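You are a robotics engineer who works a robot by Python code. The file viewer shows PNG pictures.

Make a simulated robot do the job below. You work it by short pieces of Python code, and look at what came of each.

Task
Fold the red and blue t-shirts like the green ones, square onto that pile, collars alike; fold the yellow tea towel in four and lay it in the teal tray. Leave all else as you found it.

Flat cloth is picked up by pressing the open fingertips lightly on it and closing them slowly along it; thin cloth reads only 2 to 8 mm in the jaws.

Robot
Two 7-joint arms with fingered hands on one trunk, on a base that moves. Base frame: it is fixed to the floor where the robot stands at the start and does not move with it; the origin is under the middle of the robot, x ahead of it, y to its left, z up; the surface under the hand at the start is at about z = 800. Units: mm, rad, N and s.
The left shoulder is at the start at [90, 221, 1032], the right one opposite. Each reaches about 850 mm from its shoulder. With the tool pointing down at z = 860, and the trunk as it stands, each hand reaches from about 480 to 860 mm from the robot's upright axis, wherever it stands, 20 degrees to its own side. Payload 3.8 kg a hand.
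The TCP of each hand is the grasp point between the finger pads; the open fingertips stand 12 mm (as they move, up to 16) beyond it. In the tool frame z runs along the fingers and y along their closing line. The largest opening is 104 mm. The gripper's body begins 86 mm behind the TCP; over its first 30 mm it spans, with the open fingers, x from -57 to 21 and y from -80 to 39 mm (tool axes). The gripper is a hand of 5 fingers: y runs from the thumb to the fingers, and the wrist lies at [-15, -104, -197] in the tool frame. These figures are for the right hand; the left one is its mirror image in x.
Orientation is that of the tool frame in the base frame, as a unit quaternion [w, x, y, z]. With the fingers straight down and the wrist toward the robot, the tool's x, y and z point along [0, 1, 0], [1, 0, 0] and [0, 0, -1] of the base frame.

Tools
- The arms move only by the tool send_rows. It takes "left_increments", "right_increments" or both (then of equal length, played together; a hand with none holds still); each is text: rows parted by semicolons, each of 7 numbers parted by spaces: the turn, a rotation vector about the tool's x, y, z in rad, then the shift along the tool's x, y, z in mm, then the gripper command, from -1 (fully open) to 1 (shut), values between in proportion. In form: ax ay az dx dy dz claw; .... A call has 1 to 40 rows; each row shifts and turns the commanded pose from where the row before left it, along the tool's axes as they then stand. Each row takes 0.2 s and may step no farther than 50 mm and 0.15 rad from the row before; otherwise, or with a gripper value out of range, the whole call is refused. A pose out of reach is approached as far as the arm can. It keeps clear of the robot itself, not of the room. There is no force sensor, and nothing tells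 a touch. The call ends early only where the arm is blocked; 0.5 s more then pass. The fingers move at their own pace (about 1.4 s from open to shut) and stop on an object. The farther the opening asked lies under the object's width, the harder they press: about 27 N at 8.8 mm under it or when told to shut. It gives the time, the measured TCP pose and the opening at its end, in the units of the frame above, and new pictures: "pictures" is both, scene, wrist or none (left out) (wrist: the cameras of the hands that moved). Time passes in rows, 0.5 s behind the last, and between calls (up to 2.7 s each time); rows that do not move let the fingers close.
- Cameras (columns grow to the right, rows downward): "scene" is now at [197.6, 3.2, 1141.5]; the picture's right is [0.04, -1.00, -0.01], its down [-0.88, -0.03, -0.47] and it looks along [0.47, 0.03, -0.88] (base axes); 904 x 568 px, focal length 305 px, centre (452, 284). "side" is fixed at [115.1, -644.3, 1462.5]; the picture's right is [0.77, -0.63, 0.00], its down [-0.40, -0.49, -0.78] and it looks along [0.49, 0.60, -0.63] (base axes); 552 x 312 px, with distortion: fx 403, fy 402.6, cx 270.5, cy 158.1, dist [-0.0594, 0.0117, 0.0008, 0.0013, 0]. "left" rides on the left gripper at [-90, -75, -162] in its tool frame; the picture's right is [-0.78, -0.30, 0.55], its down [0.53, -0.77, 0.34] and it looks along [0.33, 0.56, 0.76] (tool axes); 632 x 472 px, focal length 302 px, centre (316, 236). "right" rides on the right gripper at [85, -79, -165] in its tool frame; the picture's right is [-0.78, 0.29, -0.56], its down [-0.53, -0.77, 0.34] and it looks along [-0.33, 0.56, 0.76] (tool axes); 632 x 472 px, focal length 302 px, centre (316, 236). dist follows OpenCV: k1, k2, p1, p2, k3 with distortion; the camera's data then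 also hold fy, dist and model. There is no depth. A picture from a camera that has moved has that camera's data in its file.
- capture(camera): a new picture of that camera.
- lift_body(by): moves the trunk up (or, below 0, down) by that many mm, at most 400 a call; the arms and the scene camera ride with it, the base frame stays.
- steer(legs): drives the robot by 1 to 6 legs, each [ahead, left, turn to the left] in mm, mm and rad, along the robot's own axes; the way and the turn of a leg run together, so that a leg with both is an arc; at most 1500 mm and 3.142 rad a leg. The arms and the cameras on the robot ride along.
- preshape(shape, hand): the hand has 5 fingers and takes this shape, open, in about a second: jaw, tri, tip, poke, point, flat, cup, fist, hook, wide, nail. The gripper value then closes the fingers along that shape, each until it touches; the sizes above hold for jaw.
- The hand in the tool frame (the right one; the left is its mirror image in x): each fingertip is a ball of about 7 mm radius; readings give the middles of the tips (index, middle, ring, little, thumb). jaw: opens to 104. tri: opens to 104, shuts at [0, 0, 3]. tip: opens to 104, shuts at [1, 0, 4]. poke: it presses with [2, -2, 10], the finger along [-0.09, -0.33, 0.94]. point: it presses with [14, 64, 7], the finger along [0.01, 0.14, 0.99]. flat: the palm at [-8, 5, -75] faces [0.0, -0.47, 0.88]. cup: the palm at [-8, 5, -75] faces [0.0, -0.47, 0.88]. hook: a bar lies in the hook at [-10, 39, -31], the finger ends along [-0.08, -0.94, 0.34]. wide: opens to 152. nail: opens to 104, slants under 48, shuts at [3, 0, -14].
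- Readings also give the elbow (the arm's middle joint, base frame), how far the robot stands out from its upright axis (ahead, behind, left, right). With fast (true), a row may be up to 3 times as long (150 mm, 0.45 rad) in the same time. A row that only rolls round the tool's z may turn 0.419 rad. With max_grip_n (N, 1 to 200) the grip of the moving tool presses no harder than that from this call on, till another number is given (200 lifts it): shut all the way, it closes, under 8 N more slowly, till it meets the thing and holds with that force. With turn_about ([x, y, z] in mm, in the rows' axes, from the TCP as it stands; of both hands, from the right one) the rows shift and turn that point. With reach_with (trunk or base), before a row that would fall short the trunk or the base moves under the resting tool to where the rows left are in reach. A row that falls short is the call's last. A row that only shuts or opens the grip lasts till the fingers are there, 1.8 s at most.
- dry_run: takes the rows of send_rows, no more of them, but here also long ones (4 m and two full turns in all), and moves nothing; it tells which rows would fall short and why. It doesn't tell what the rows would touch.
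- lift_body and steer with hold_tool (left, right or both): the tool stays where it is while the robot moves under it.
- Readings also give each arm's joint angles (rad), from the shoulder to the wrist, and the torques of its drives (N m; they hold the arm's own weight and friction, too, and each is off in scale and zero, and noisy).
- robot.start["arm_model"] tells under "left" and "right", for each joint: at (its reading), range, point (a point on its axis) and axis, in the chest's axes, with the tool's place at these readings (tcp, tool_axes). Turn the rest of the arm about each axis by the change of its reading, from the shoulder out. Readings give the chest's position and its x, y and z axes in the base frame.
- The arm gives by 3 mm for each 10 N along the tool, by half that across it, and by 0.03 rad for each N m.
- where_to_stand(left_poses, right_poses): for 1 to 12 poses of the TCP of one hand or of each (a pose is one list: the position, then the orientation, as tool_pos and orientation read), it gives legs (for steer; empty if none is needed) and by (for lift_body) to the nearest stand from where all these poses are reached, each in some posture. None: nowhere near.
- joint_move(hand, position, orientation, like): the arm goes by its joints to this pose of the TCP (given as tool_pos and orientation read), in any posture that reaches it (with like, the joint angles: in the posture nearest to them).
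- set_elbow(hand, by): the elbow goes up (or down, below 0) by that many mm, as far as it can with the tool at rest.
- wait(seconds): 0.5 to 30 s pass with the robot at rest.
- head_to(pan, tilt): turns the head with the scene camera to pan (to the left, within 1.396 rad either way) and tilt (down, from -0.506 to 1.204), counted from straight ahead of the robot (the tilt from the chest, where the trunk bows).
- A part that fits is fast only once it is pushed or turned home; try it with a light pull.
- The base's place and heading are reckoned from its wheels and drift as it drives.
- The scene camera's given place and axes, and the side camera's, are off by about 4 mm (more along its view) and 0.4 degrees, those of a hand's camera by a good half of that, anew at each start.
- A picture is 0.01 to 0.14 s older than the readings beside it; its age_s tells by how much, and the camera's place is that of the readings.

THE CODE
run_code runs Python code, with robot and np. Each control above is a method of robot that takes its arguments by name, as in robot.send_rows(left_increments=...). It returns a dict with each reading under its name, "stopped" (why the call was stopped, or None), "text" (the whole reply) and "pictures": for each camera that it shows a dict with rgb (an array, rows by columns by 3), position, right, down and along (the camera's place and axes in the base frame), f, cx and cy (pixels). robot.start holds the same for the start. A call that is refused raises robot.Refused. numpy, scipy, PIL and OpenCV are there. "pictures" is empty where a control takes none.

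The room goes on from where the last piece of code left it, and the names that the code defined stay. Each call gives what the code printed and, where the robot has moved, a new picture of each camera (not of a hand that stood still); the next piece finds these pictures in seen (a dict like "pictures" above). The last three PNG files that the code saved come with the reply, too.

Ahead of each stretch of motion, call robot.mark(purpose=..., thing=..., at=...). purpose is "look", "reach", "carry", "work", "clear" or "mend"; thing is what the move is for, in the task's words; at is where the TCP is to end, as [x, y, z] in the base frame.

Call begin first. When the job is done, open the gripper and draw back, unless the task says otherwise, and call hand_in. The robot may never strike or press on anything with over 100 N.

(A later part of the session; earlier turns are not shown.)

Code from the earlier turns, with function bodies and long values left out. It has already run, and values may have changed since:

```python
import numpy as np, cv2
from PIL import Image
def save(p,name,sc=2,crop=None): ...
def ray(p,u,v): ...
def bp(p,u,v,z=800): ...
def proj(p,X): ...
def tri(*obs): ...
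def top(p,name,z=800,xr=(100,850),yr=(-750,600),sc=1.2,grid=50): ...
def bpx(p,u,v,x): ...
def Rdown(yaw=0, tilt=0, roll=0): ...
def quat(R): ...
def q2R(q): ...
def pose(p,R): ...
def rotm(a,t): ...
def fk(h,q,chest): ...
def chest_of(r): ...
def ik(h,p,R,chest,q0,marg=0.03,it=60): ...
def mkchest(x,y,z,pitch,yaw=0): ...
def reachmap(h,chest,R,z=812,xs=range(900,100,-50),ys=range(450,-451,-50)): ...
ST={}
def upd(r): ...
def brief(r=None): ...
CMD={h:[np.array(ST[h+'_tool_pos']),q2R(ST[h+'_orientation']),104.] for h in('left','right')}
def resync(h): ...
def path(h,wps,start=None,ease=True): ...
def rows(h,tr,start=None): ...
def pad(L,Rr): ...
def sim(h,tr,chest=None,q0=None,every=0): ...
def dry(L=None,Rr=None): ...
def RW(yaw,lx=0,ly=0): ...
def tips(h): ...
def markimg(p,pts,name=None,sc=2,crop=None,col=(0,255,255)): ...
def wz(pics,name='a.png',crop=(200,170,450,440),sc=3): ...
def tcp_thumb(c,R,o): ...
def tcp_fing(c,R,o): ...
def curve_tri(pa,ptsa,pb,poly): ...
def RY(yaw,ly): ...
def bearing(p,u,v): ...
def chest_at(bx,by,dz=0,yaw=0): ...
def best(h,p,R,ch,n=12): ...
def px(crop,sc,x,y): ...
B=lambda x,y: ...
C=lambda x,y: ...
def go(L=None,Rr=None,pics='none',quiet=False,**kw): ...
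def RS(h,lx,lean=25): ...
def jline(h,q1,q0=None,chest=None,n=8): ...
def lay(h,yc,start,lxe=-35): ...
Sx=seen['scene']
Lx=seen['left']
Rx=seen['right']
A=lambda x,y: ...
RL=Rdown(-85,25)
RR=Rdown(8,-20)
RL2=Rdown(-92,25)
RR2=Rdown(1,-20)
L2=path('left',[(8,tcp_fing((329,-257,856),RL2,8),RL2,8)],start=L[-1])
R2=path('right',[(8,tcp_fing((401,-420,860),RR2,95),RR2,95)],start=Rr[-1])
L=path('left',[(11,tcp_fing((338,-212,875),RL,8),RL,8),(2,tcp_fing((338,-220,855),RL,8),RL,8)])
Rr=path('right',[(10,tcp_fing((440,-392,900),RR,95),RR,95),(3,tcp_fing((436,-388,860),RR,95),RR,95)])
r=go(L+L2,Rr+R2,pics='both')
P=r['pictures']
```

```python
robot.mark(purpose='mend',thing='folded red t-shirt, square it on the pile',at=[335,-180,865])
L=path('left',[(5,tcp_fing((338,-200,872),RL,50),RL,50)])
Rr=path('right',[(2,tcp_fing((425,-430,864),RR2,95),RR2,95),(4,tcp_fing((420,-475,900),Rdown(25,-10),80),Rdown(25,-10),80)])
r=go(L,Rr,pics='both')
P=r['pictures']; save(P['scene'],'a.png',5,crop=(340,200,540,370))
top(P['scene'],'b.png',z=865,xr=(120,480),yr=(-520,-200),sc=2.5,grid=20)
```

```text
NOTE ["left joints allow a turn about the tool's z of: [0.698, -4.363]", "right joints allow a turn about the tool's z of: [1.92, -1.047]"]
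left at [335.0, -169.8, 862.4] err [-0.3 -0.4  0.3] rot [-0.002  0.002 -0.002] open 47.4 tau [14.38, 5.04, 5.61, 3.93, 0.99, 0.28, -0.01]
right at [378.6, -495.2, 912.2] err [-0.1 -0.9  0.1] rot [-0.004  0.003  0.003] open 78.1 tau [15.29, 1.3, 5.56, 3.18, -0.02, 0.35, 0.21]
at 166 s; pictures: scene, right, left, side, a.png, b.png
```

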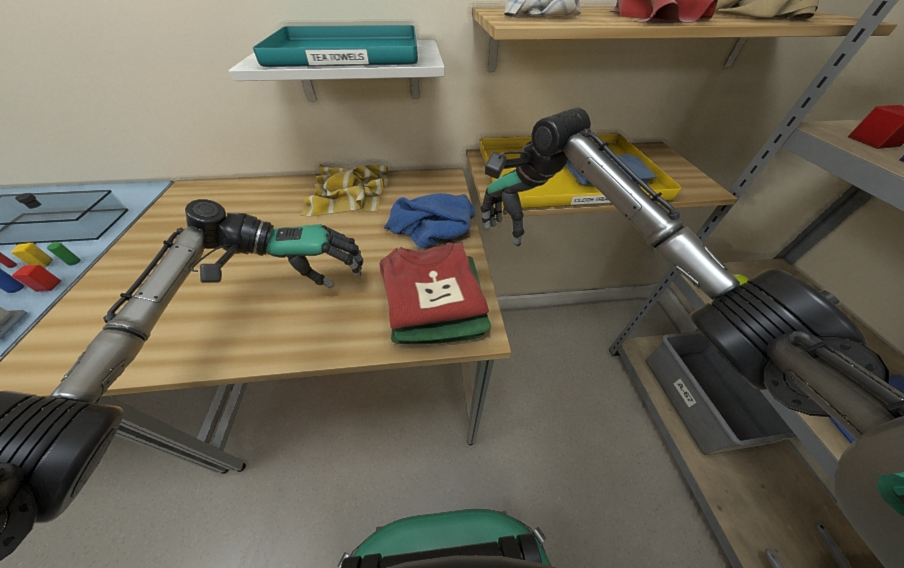

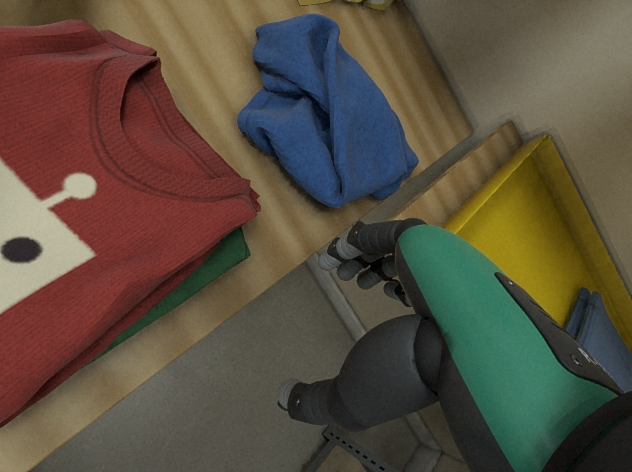

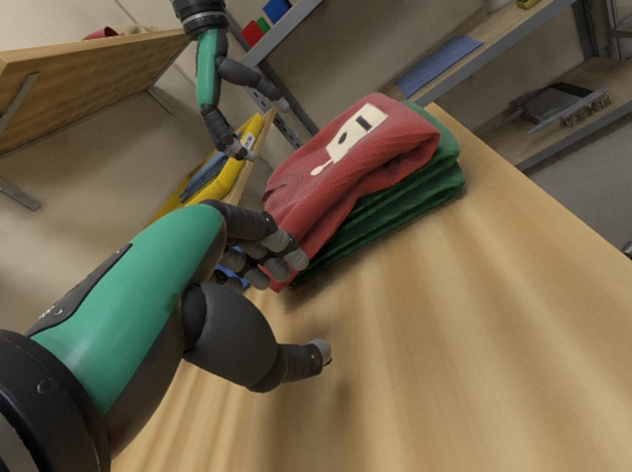

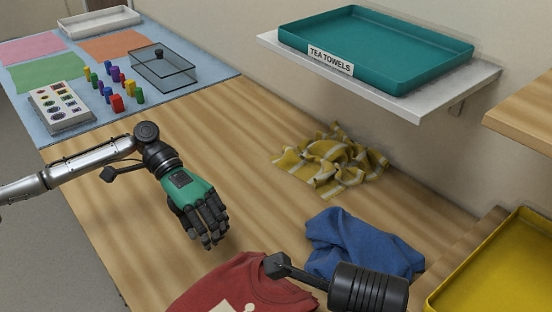

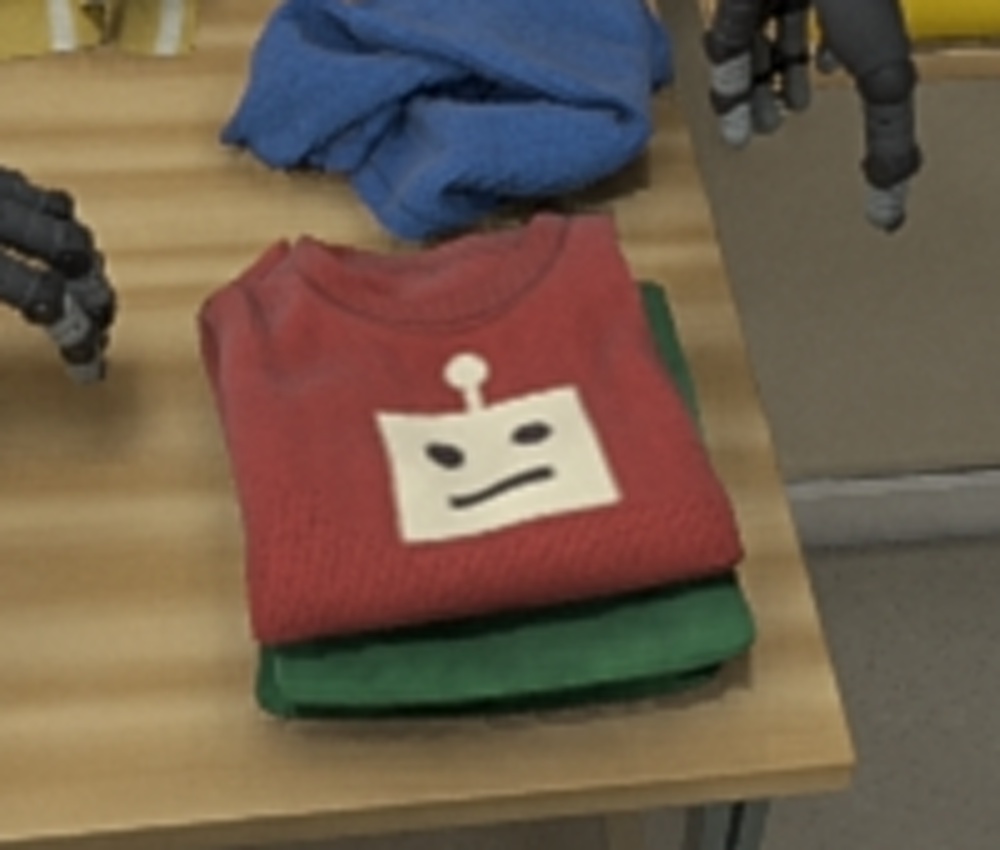

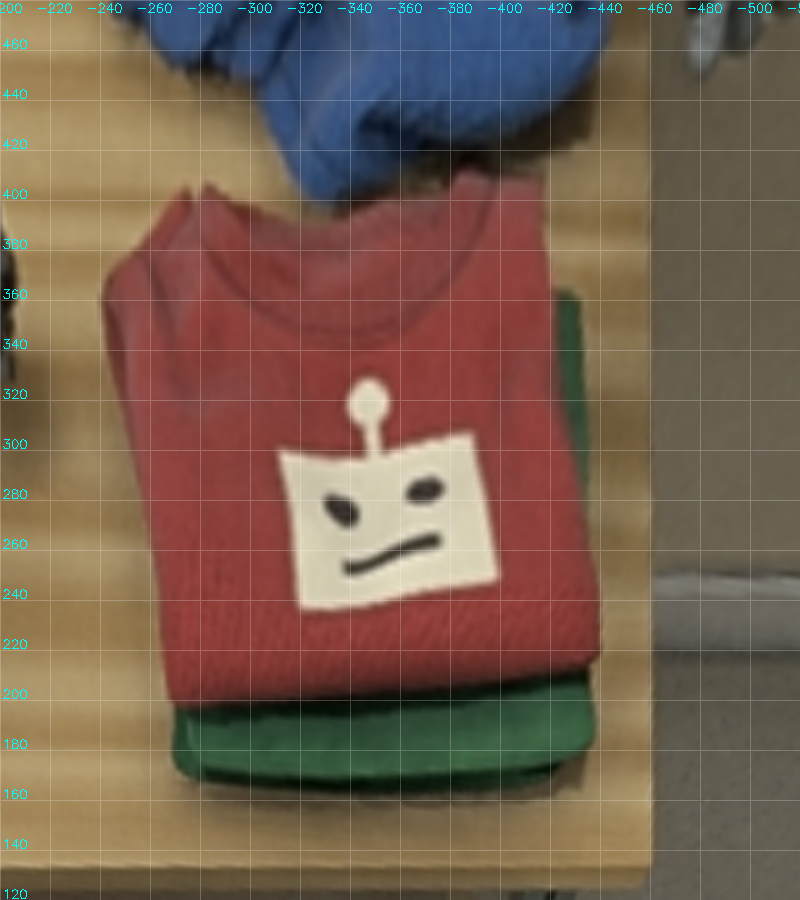

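```python
save(seen['left'],'a.png',5,crop=(240,80,480,310))
save(seen['right'],'b.png',3,crop=(0,0,300,440))
save(seen['side'],'c.png',7,crop=(160,235,330,312))
```

```text
at 166 s; pictures: a.png, b.png, c.png
```

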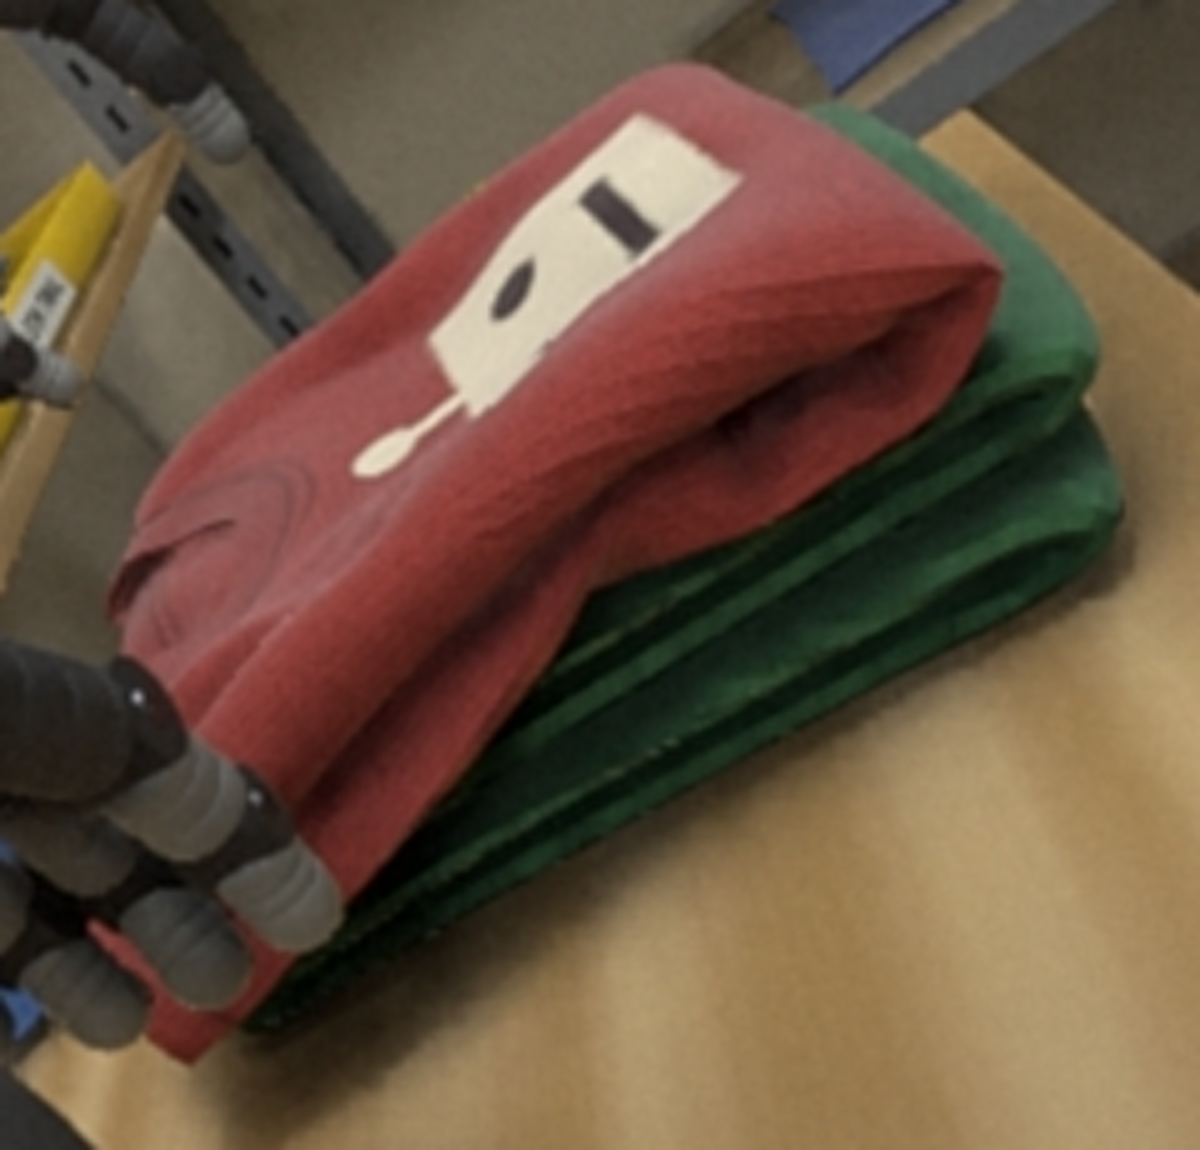

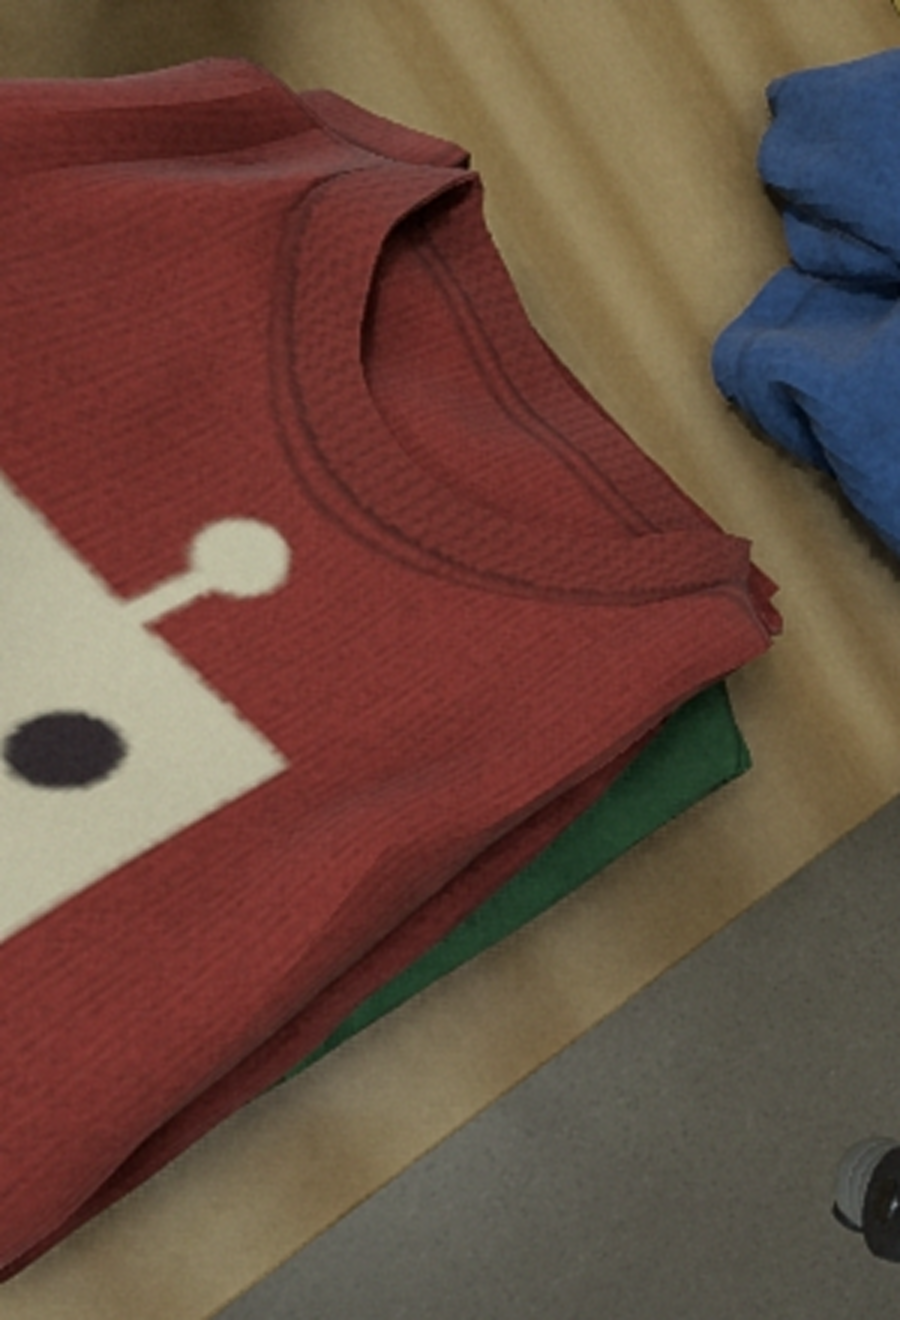

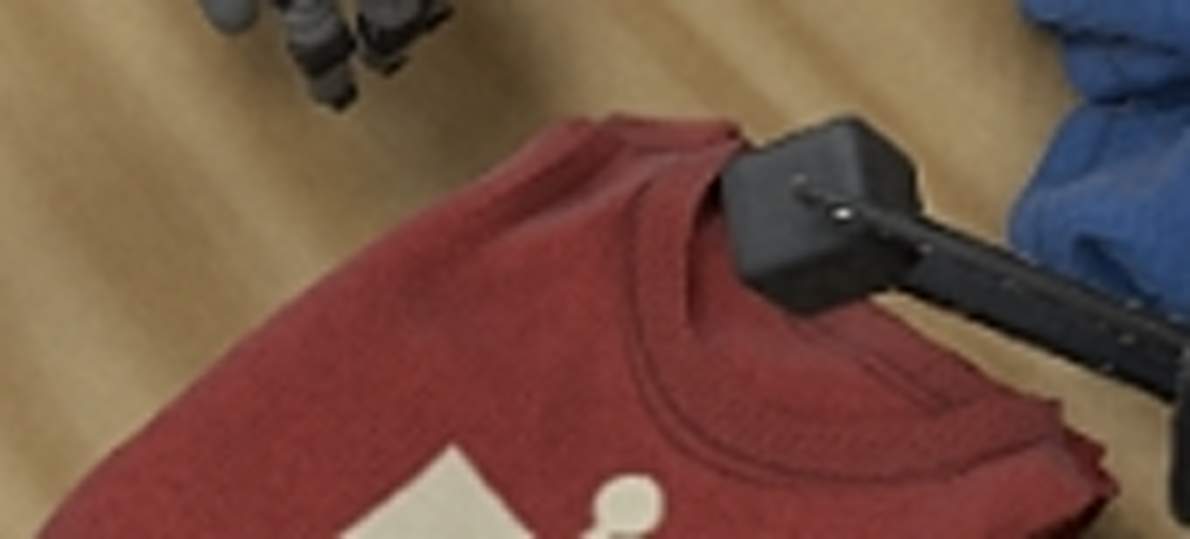

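```python
ps=robot.capture(camera='scene')['pictures']['scene']
pd=robot.capture(camera='side')['pictures']['side']
pl=robot.capture(camera='left')['pictures']['left']
pr=robot.capture(camera='right')['pictures']['right']
save(ps,'s.png',2)
save(pd,'d.png',3)
import PIL.Image as I
im=np.hstack([pl['rgb'],pr['rgb']])
I.fromarray(im).resize((im.shape[1]*3//2,im.shape[0]*3//2)).save('w.png')
print(CMD)
```

```text
{'left': [array([ 335.32498786, -169.42447132,  862.10144677]), array([[ 0.9961947 ,  0.07898993,  0.03683361],
       [ 0.08715574, -0.90285901, -0.42101007],
       [ 0.        ,  0.42261826, -0.90630779]]), np.float64(50.0)], 'right': [array([ 378.68018482, -494.26774625,  912.10069536]), array([[-4.22618262e-01,  8.92538935e-01, -1.57378696e-01],
       [ 9.06307787e-01,  4.16197741e-01, -7.33868910e-02],
       [-2.77555756e-17, -1.73648178e-01, -9.84807753e-01]]), np.float64(80.0)]}
at 166 s; pictures: s.png, d.png, w.png
```

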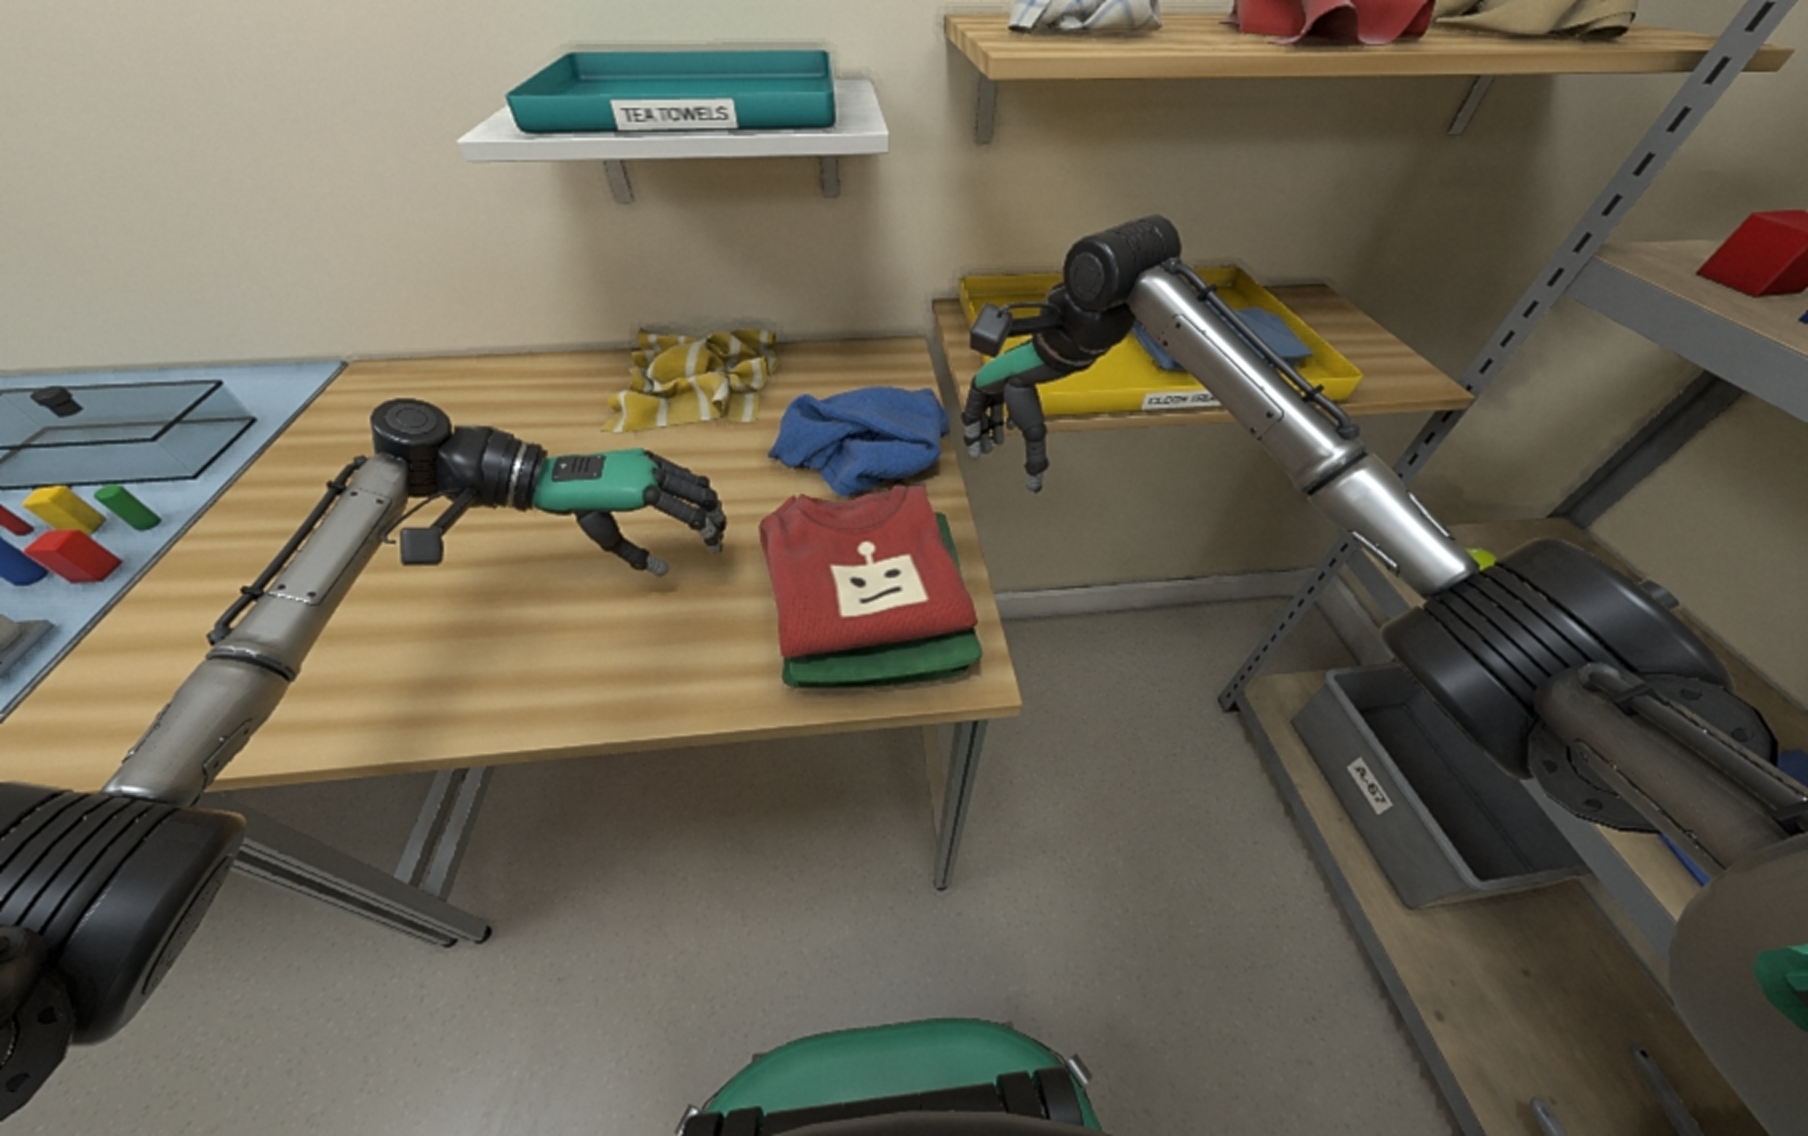

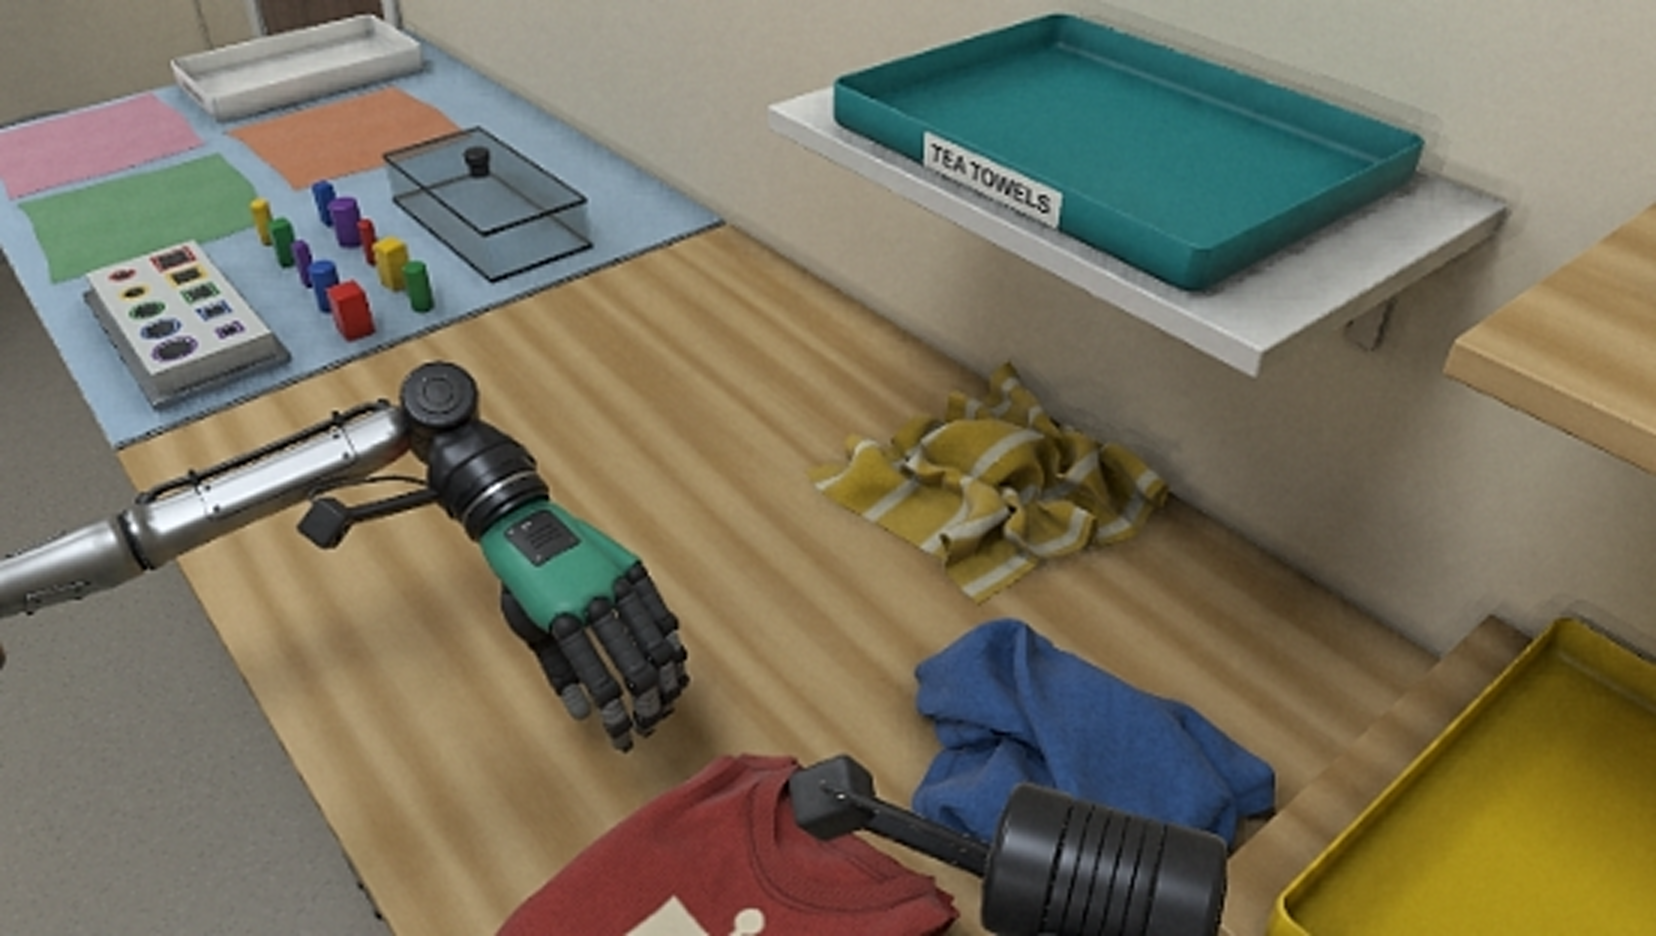

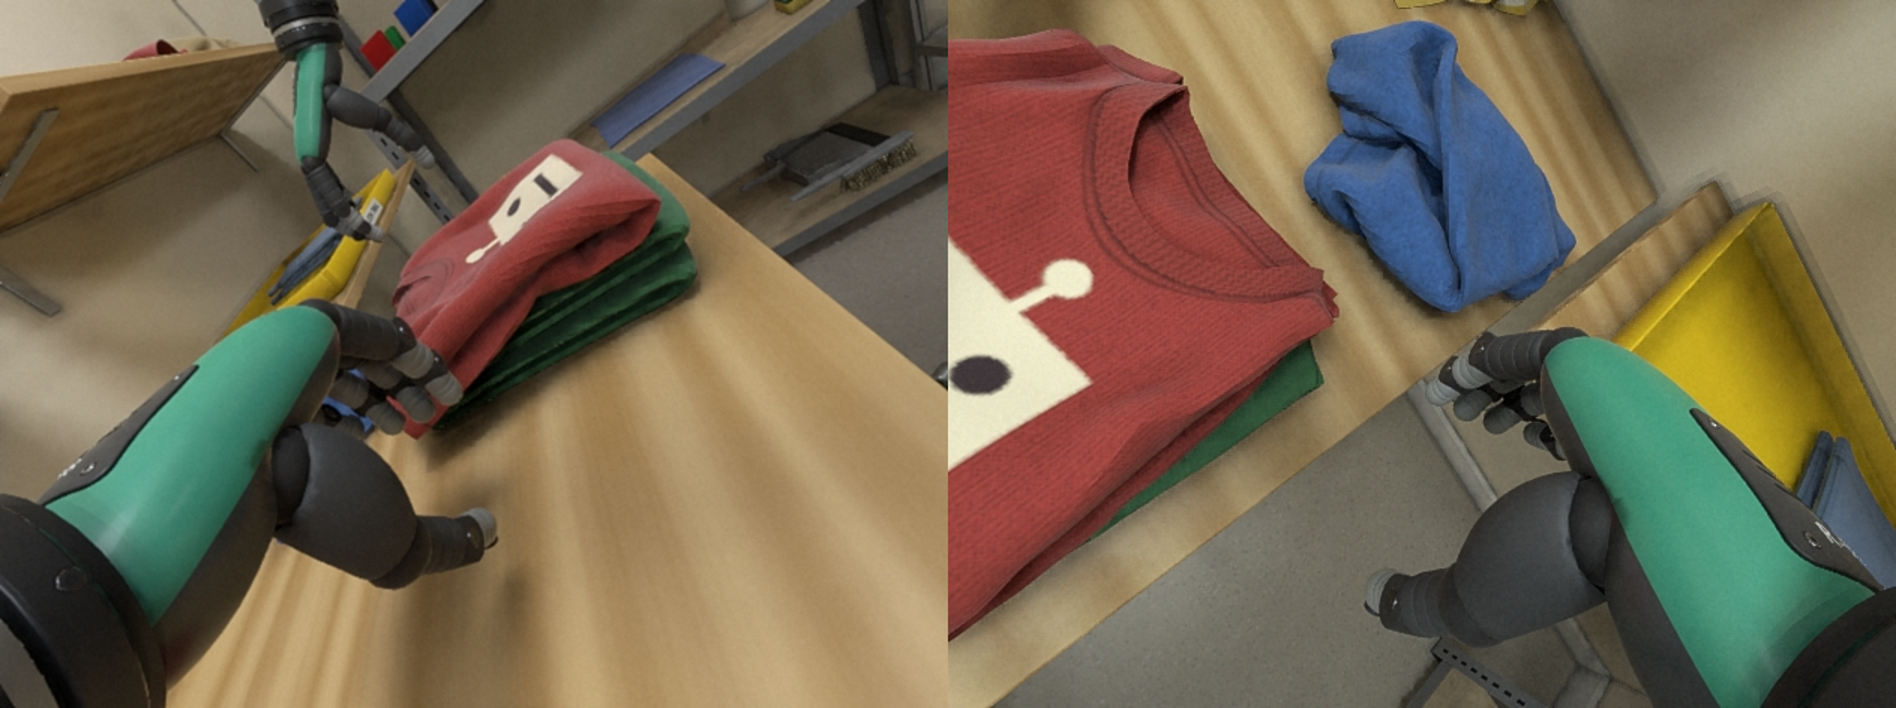

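```python
a=top(ps,None,865,(150,480),(-500,-200),2.5,50)
b=top(ps,None,843,(150,480),(-500,-200),2.5,50)
Image.fromarray(np.hstack([a,b])).save('a.png')
save(ps,'b.png',6,(360,180,520,360))
print(ST['left_joint angles'],ST['right_joint angles'])
print([k for k in ST])
```

```text
[0.852, 0.513, -0.45, 1.07, 1.737, -1.443, -1.408] [1.086, 0.515, -0.742, 1.377, 0.892, -1.426, 0.084]
['stopped', 't', 'left_tool_pos', 'left_orientation', 'left_opening', 'left_shape', 'left_fingertips', 'left_joint angles', 'left_joint torques', 'left_elbow', 'right_tool_pos', 'right_orientation', 'right_opening', 'right_shape', 'right_fingertips', 'right_joint angles', 'right_joint torques', 'right_elbow', 'trunk travel left (down, up)', 'robot x, y, heading', 'stands out', 'chest position', 'chest axes', 'head pan, tilt', "left joints allow a turn about the tool's z of", "right joints allow a turn about the tool's z of", 'right hand out of reach, approached as far as the arm can']
at 166 s; pictures: a.png, b.png
```

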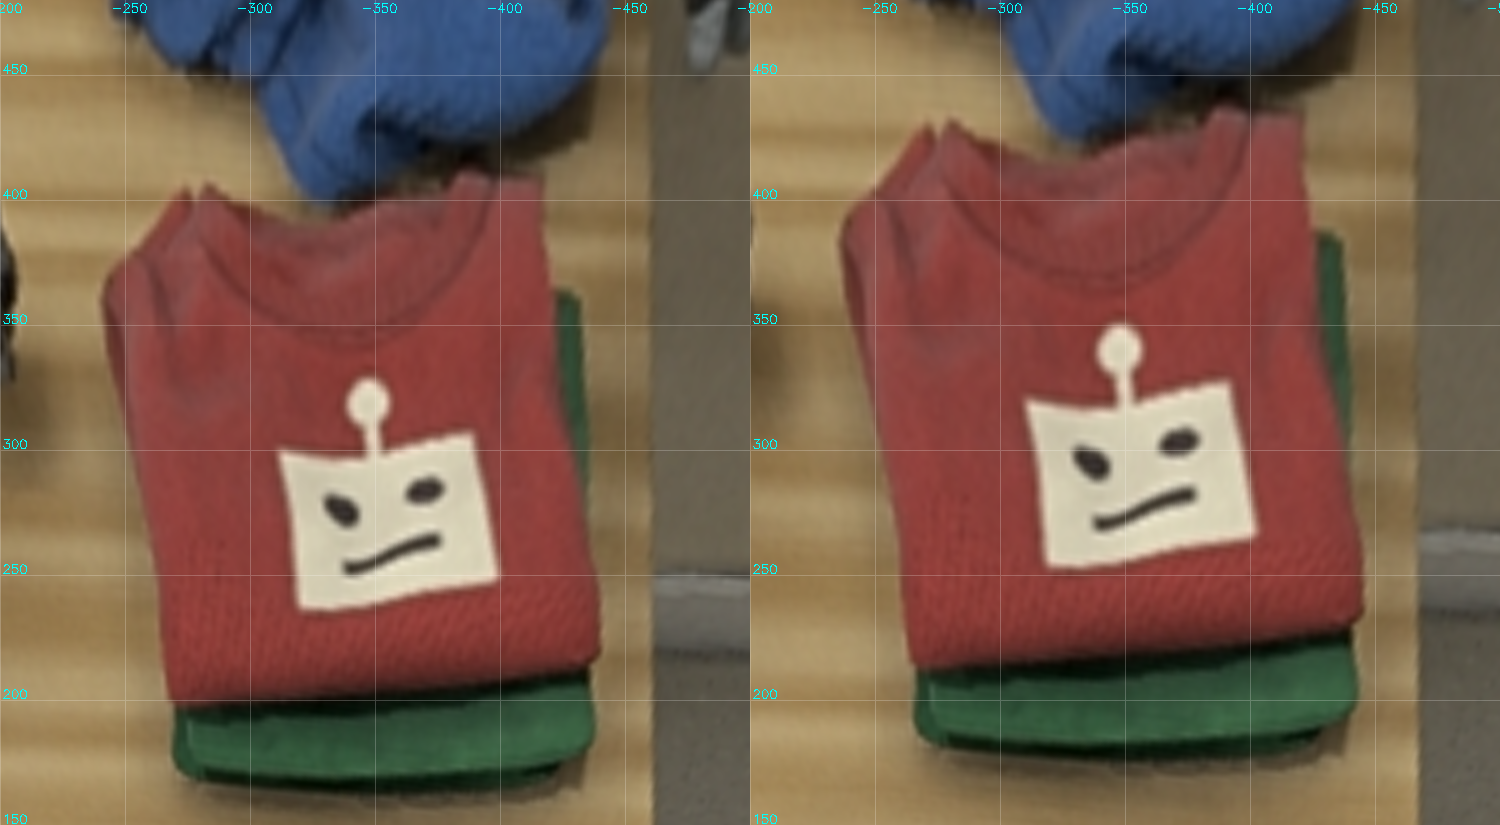

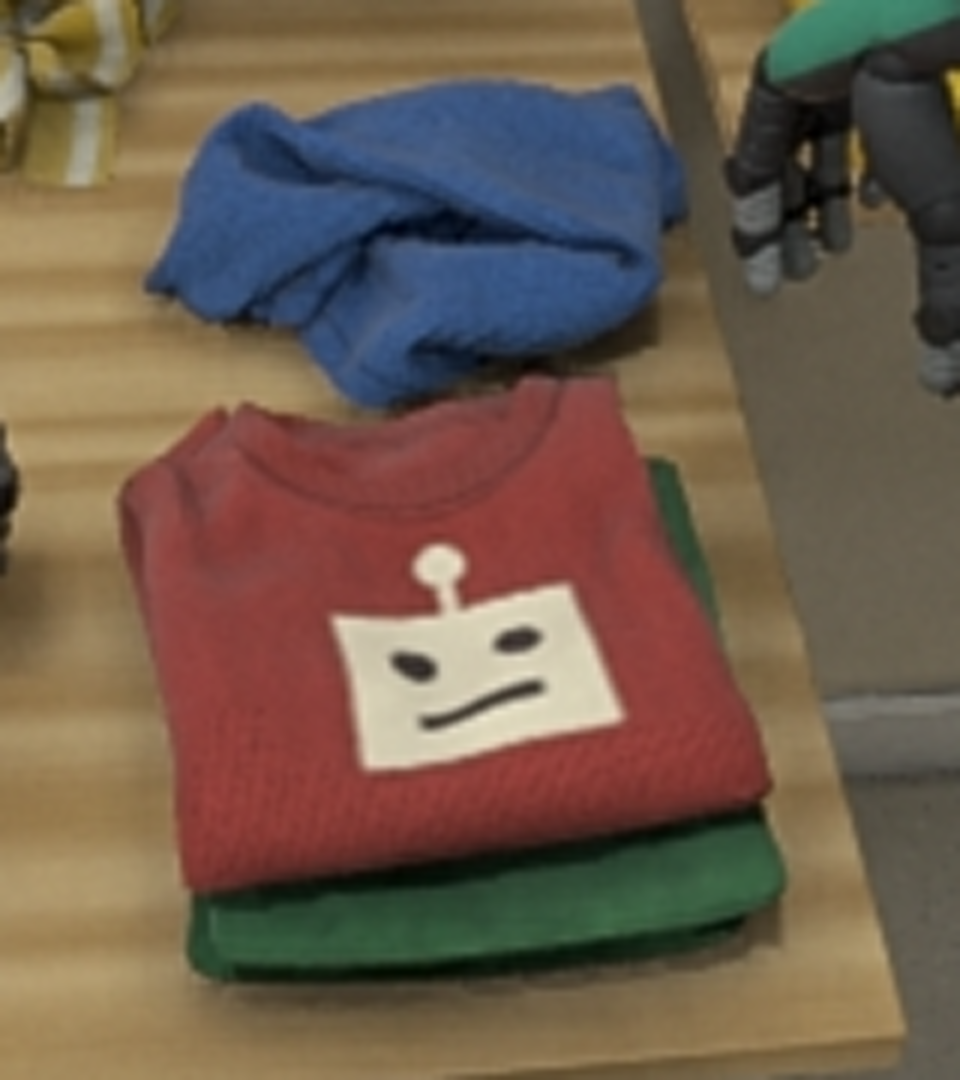

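```python
print(ST['chest position'])
for yaw,tilt in [(0,30),(10,40),(20,45),(10,55),(30,35)]:
    R=Rdown(yaw,tilt); o=56
    p1=tcp_thumb((195,-415,866),R,o); p2=tcp_thumb((240,-412,851),R,o)
    tr=path('right',[(7,(260,-450,930),Rdown(yaw+8,tilt*0.6),o),(5,p1,R,o),(5,p2,R,o),(5,p2+[-30,0,10],R,20)])
    print(yaw,tilt,p1.round(),p2.round()); sim('right',tr,every=5)
```

```text
[-230.2, -326.9, 1174.0]
0 30 [ 224. -415.  886.] [ 269. -412.  871.]
0 [ 357. -488.  919.] [ 1.    0.59 -0.72  1.58  0.85 -1.4   0.22] elb [  17. -696. 1026.] wr [ 285. -532. 1126.]
5 [ 271. -457.  930.] [ 0.64  0.79 -0.69  2.22  0.39 -1.3   0.77] elb [ -64. -744.  992.] wr [ 127. -497. 1096.]
10 [ 227. -418.  894.] [ 0.4   0.71 -0.88  2.33 -0.3  -1.31  1.1 ] elb [-108. -722.  948.] wr [  43. -438. 1020.]
15 [ 265. -412.  872.] [ 0.44  0.63 -0.9   2.17 -0.37 -1.22  1.14] elb [ -97. -703.  939.] wr [  76. -427.  991.]
20 [ 251. -412.  877.] [ 0.42  0.65 -0.91  2.22 -0.39 -1.25  1.14] elb [-102. -707.  940.] wr [  62. -427.  996.]
right sim bad [] min elbow z 939 q end [ 0.4   0.66 -0.91  2.26 -0.4  -1.28  1.14]
10 40 [ 220. -411.  891.] [ 265. -408.  876.]
0 [ 357. -489.  919.] [ 0.99  0.6  -0.71  1.58  0.86 -1.38  0.19] elb [  15. -698. 1025.] wr [ 284. -537. 1125.]
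5 [ 272. -457.  930.] [ 0.53  0.86 -0.6   2.23  0.45 -1.07  0.64] elb [ -90. -759.  993.] wr [ 122. -524. 1082.]
10 [ 223. -414.  898.] [ 0.11  0.71 -0.67  2.36 -0.43 -0.92  0.98] elb [-172. -724.  936.] wr [  28. -469.  993.]
15 [ 260. -408.  877.] [ 0.15  0.61 -0.68  2.19 -0.54 -0.82  1.04] elb [-162. -699.  920.] wr [  59. -458.  961.]
20 [ 247. -408.  882.] [ 0.12  0.62 -0.68  2.24 -0.56 -0.84  1.04] elb [-170. -703.  922.] wr [  46. -458.  966.]
right sim bad [] min elbow z 919 q end [ 0.09  0.64 -0.68  2.28 -0.57 -0.86  1.05]
20 45 [ 217. -407.  893.] [ 262. -404.  878.]
0 [ 357. -489.  919.] [ 0.99  0.6  -0.7   1.58  0.88 -1.37  0.16] elb [  14. -699. 1025.] wr [ 285. -541. 1124.]
5 [ 272. -457.  930.] [ 0.46  0.9  -0.52  2.2   0.62 -0.9   0.44] elb [-105. -769.  997.] wr [ 128. -550. 1075.]
10 [ 219. -411.  900.] [-0.1   0.63 -0.44  2.34 -0.23 -0.57  0.68] elb [-219. -709.  926.] wr [  31. -502.  979.]
15 [ 257. -404.  879.] [-0.04  0.5  -0.45  2.17 -0.34 -0.44  0.7 ] elb [-208. -677.  906.] wr [  62. -491.  945.]
20 [ 244. -404.  884.] [-0.08  0.51 -0.44  2.22 -0.35 -0.46  0.7 ] elb [-219. -679.  908.] wr [  48. -491.  950.]
right sim bad [] min elbow z 906 q end [-0.13  0.51 -0.43  2.26 -0.37 -0.47  0.7 ]
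10 55 [ 213. -412.  897.] [ 258. -409.  882.]
0 [ 358. -489.  919.] [ 0.98  0.61 -0.71  1.6   0.86 -1.36  0.19] elb [  12. -700. 1023.] wr [ 280. -538. 1123.]
5 [ 273. -457.  930.] [ 0.39  0.88 -0.55  2.27  0.29 -0.92  0.69] elb [-115. -763.  985.] wr [ 105. -530. 1059.]
10 [ 216. -415.  903.] [-0.22  0.49 -0.48  2.31 -0.88 -0.53  1.09] elb [-255. -674.  912.] wr [   4. -474.  947.]
15 [ 253. -409.  883.] [-0.18  0.31 -0.44  2.12 -1.14 -0.37  1.25] elb [-248. -624.  892.] wr [  38. -462.  910.]
20 [ 240. -409.  888.] [-0.22  0.32 -0.44  2.16 -1.15 -0.38  1.25] elb [-260. -627.  895.] wr [  24. -462.  915.]
right sim bad [] min elbow z 891 q end [-0.26  0.33 -0.44  2.2  -1.17 -0.39  1.25]
30 35 [ 219. -401.  889.] [ 264. -398.  874.]
0 [ 357. -490.  919.] [ 1.    0.6  -0.7   1.56  0.91 -1.38  0.12] elb [  16. -697. 1026.] wr [ 289. -543. 1125.]
5 [ 272. -458.  930.] [ 0.55  0.89 -0.52  2.12  0.9  -0.96  0.17] elb [ -89. -767. 1003.] wr [ 155. -563. 1089.]
10 [ 221. -406.  896.] [ 0.09  0.76 -0.46  2.32  0.28 -0.66  0.41] elb [-173. -740.  948.] wr [  64. -520. 1007.]
15 [ 259. -398.  874.] [ 0.15  0.66 -0.51  2.15  0.22 -0.56  0.39] elb [-159. -716.  931.] wr [  95. -511.  976.]
20 [ 246. -398.  880.] [ 0.11  0.67 -0.49  2.21  0.2  -0.58  0.4 ] elb [-169. -719.  932.] wr [  81. -511.  981.]
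right sim bad [] min elbow z 931 q end [ 0.07  0.68 -0.47  2.25  0.18 -0.59  0.41]
at 166 s; pictures: none, as the robot has not moved
```

```python
R=Rdown(5,35); o=56
p1=tcp_thumb((192,-414,866),R,o)
robot.mark(purpose='mend',thing='red t-shirt',at=[float(v) for v in p1])
tr=path('right',[(6,(265,-452,930),Rdown(13,20),o),(5,p1,R,o)])
r=go(None,tr,pics='both')
ps=r['pictures']['scene']; pr=r['pictures']['right']
markimg(pr,tips('right'),'a.png',2.5)
markimg(ps,tips('right'),'b.png',5,(360,200,560,380))
print(tips('right').round())
```

```text
NOTE ["right joints allow a turn about the tool's z of: [1.571, -5.411]"]
right at [219.2, -412.0, 888.2] err [-0.2 -0.4 -0.4] rot [-0.001  0.003 -0.004] open 55.9 tau [6.4, 2.83, 4.19, 4.84, -0.84, 0.35, 0.11]
[[ 249. -404.  905.]
 [ 251. -420.  905.]
 [ 251. -437.  909.]
 [ 246. -452.  920.]
 [ 192. -414.  864.]]
at 168 s; pictures: scene, right, side, a.png, b.png
```

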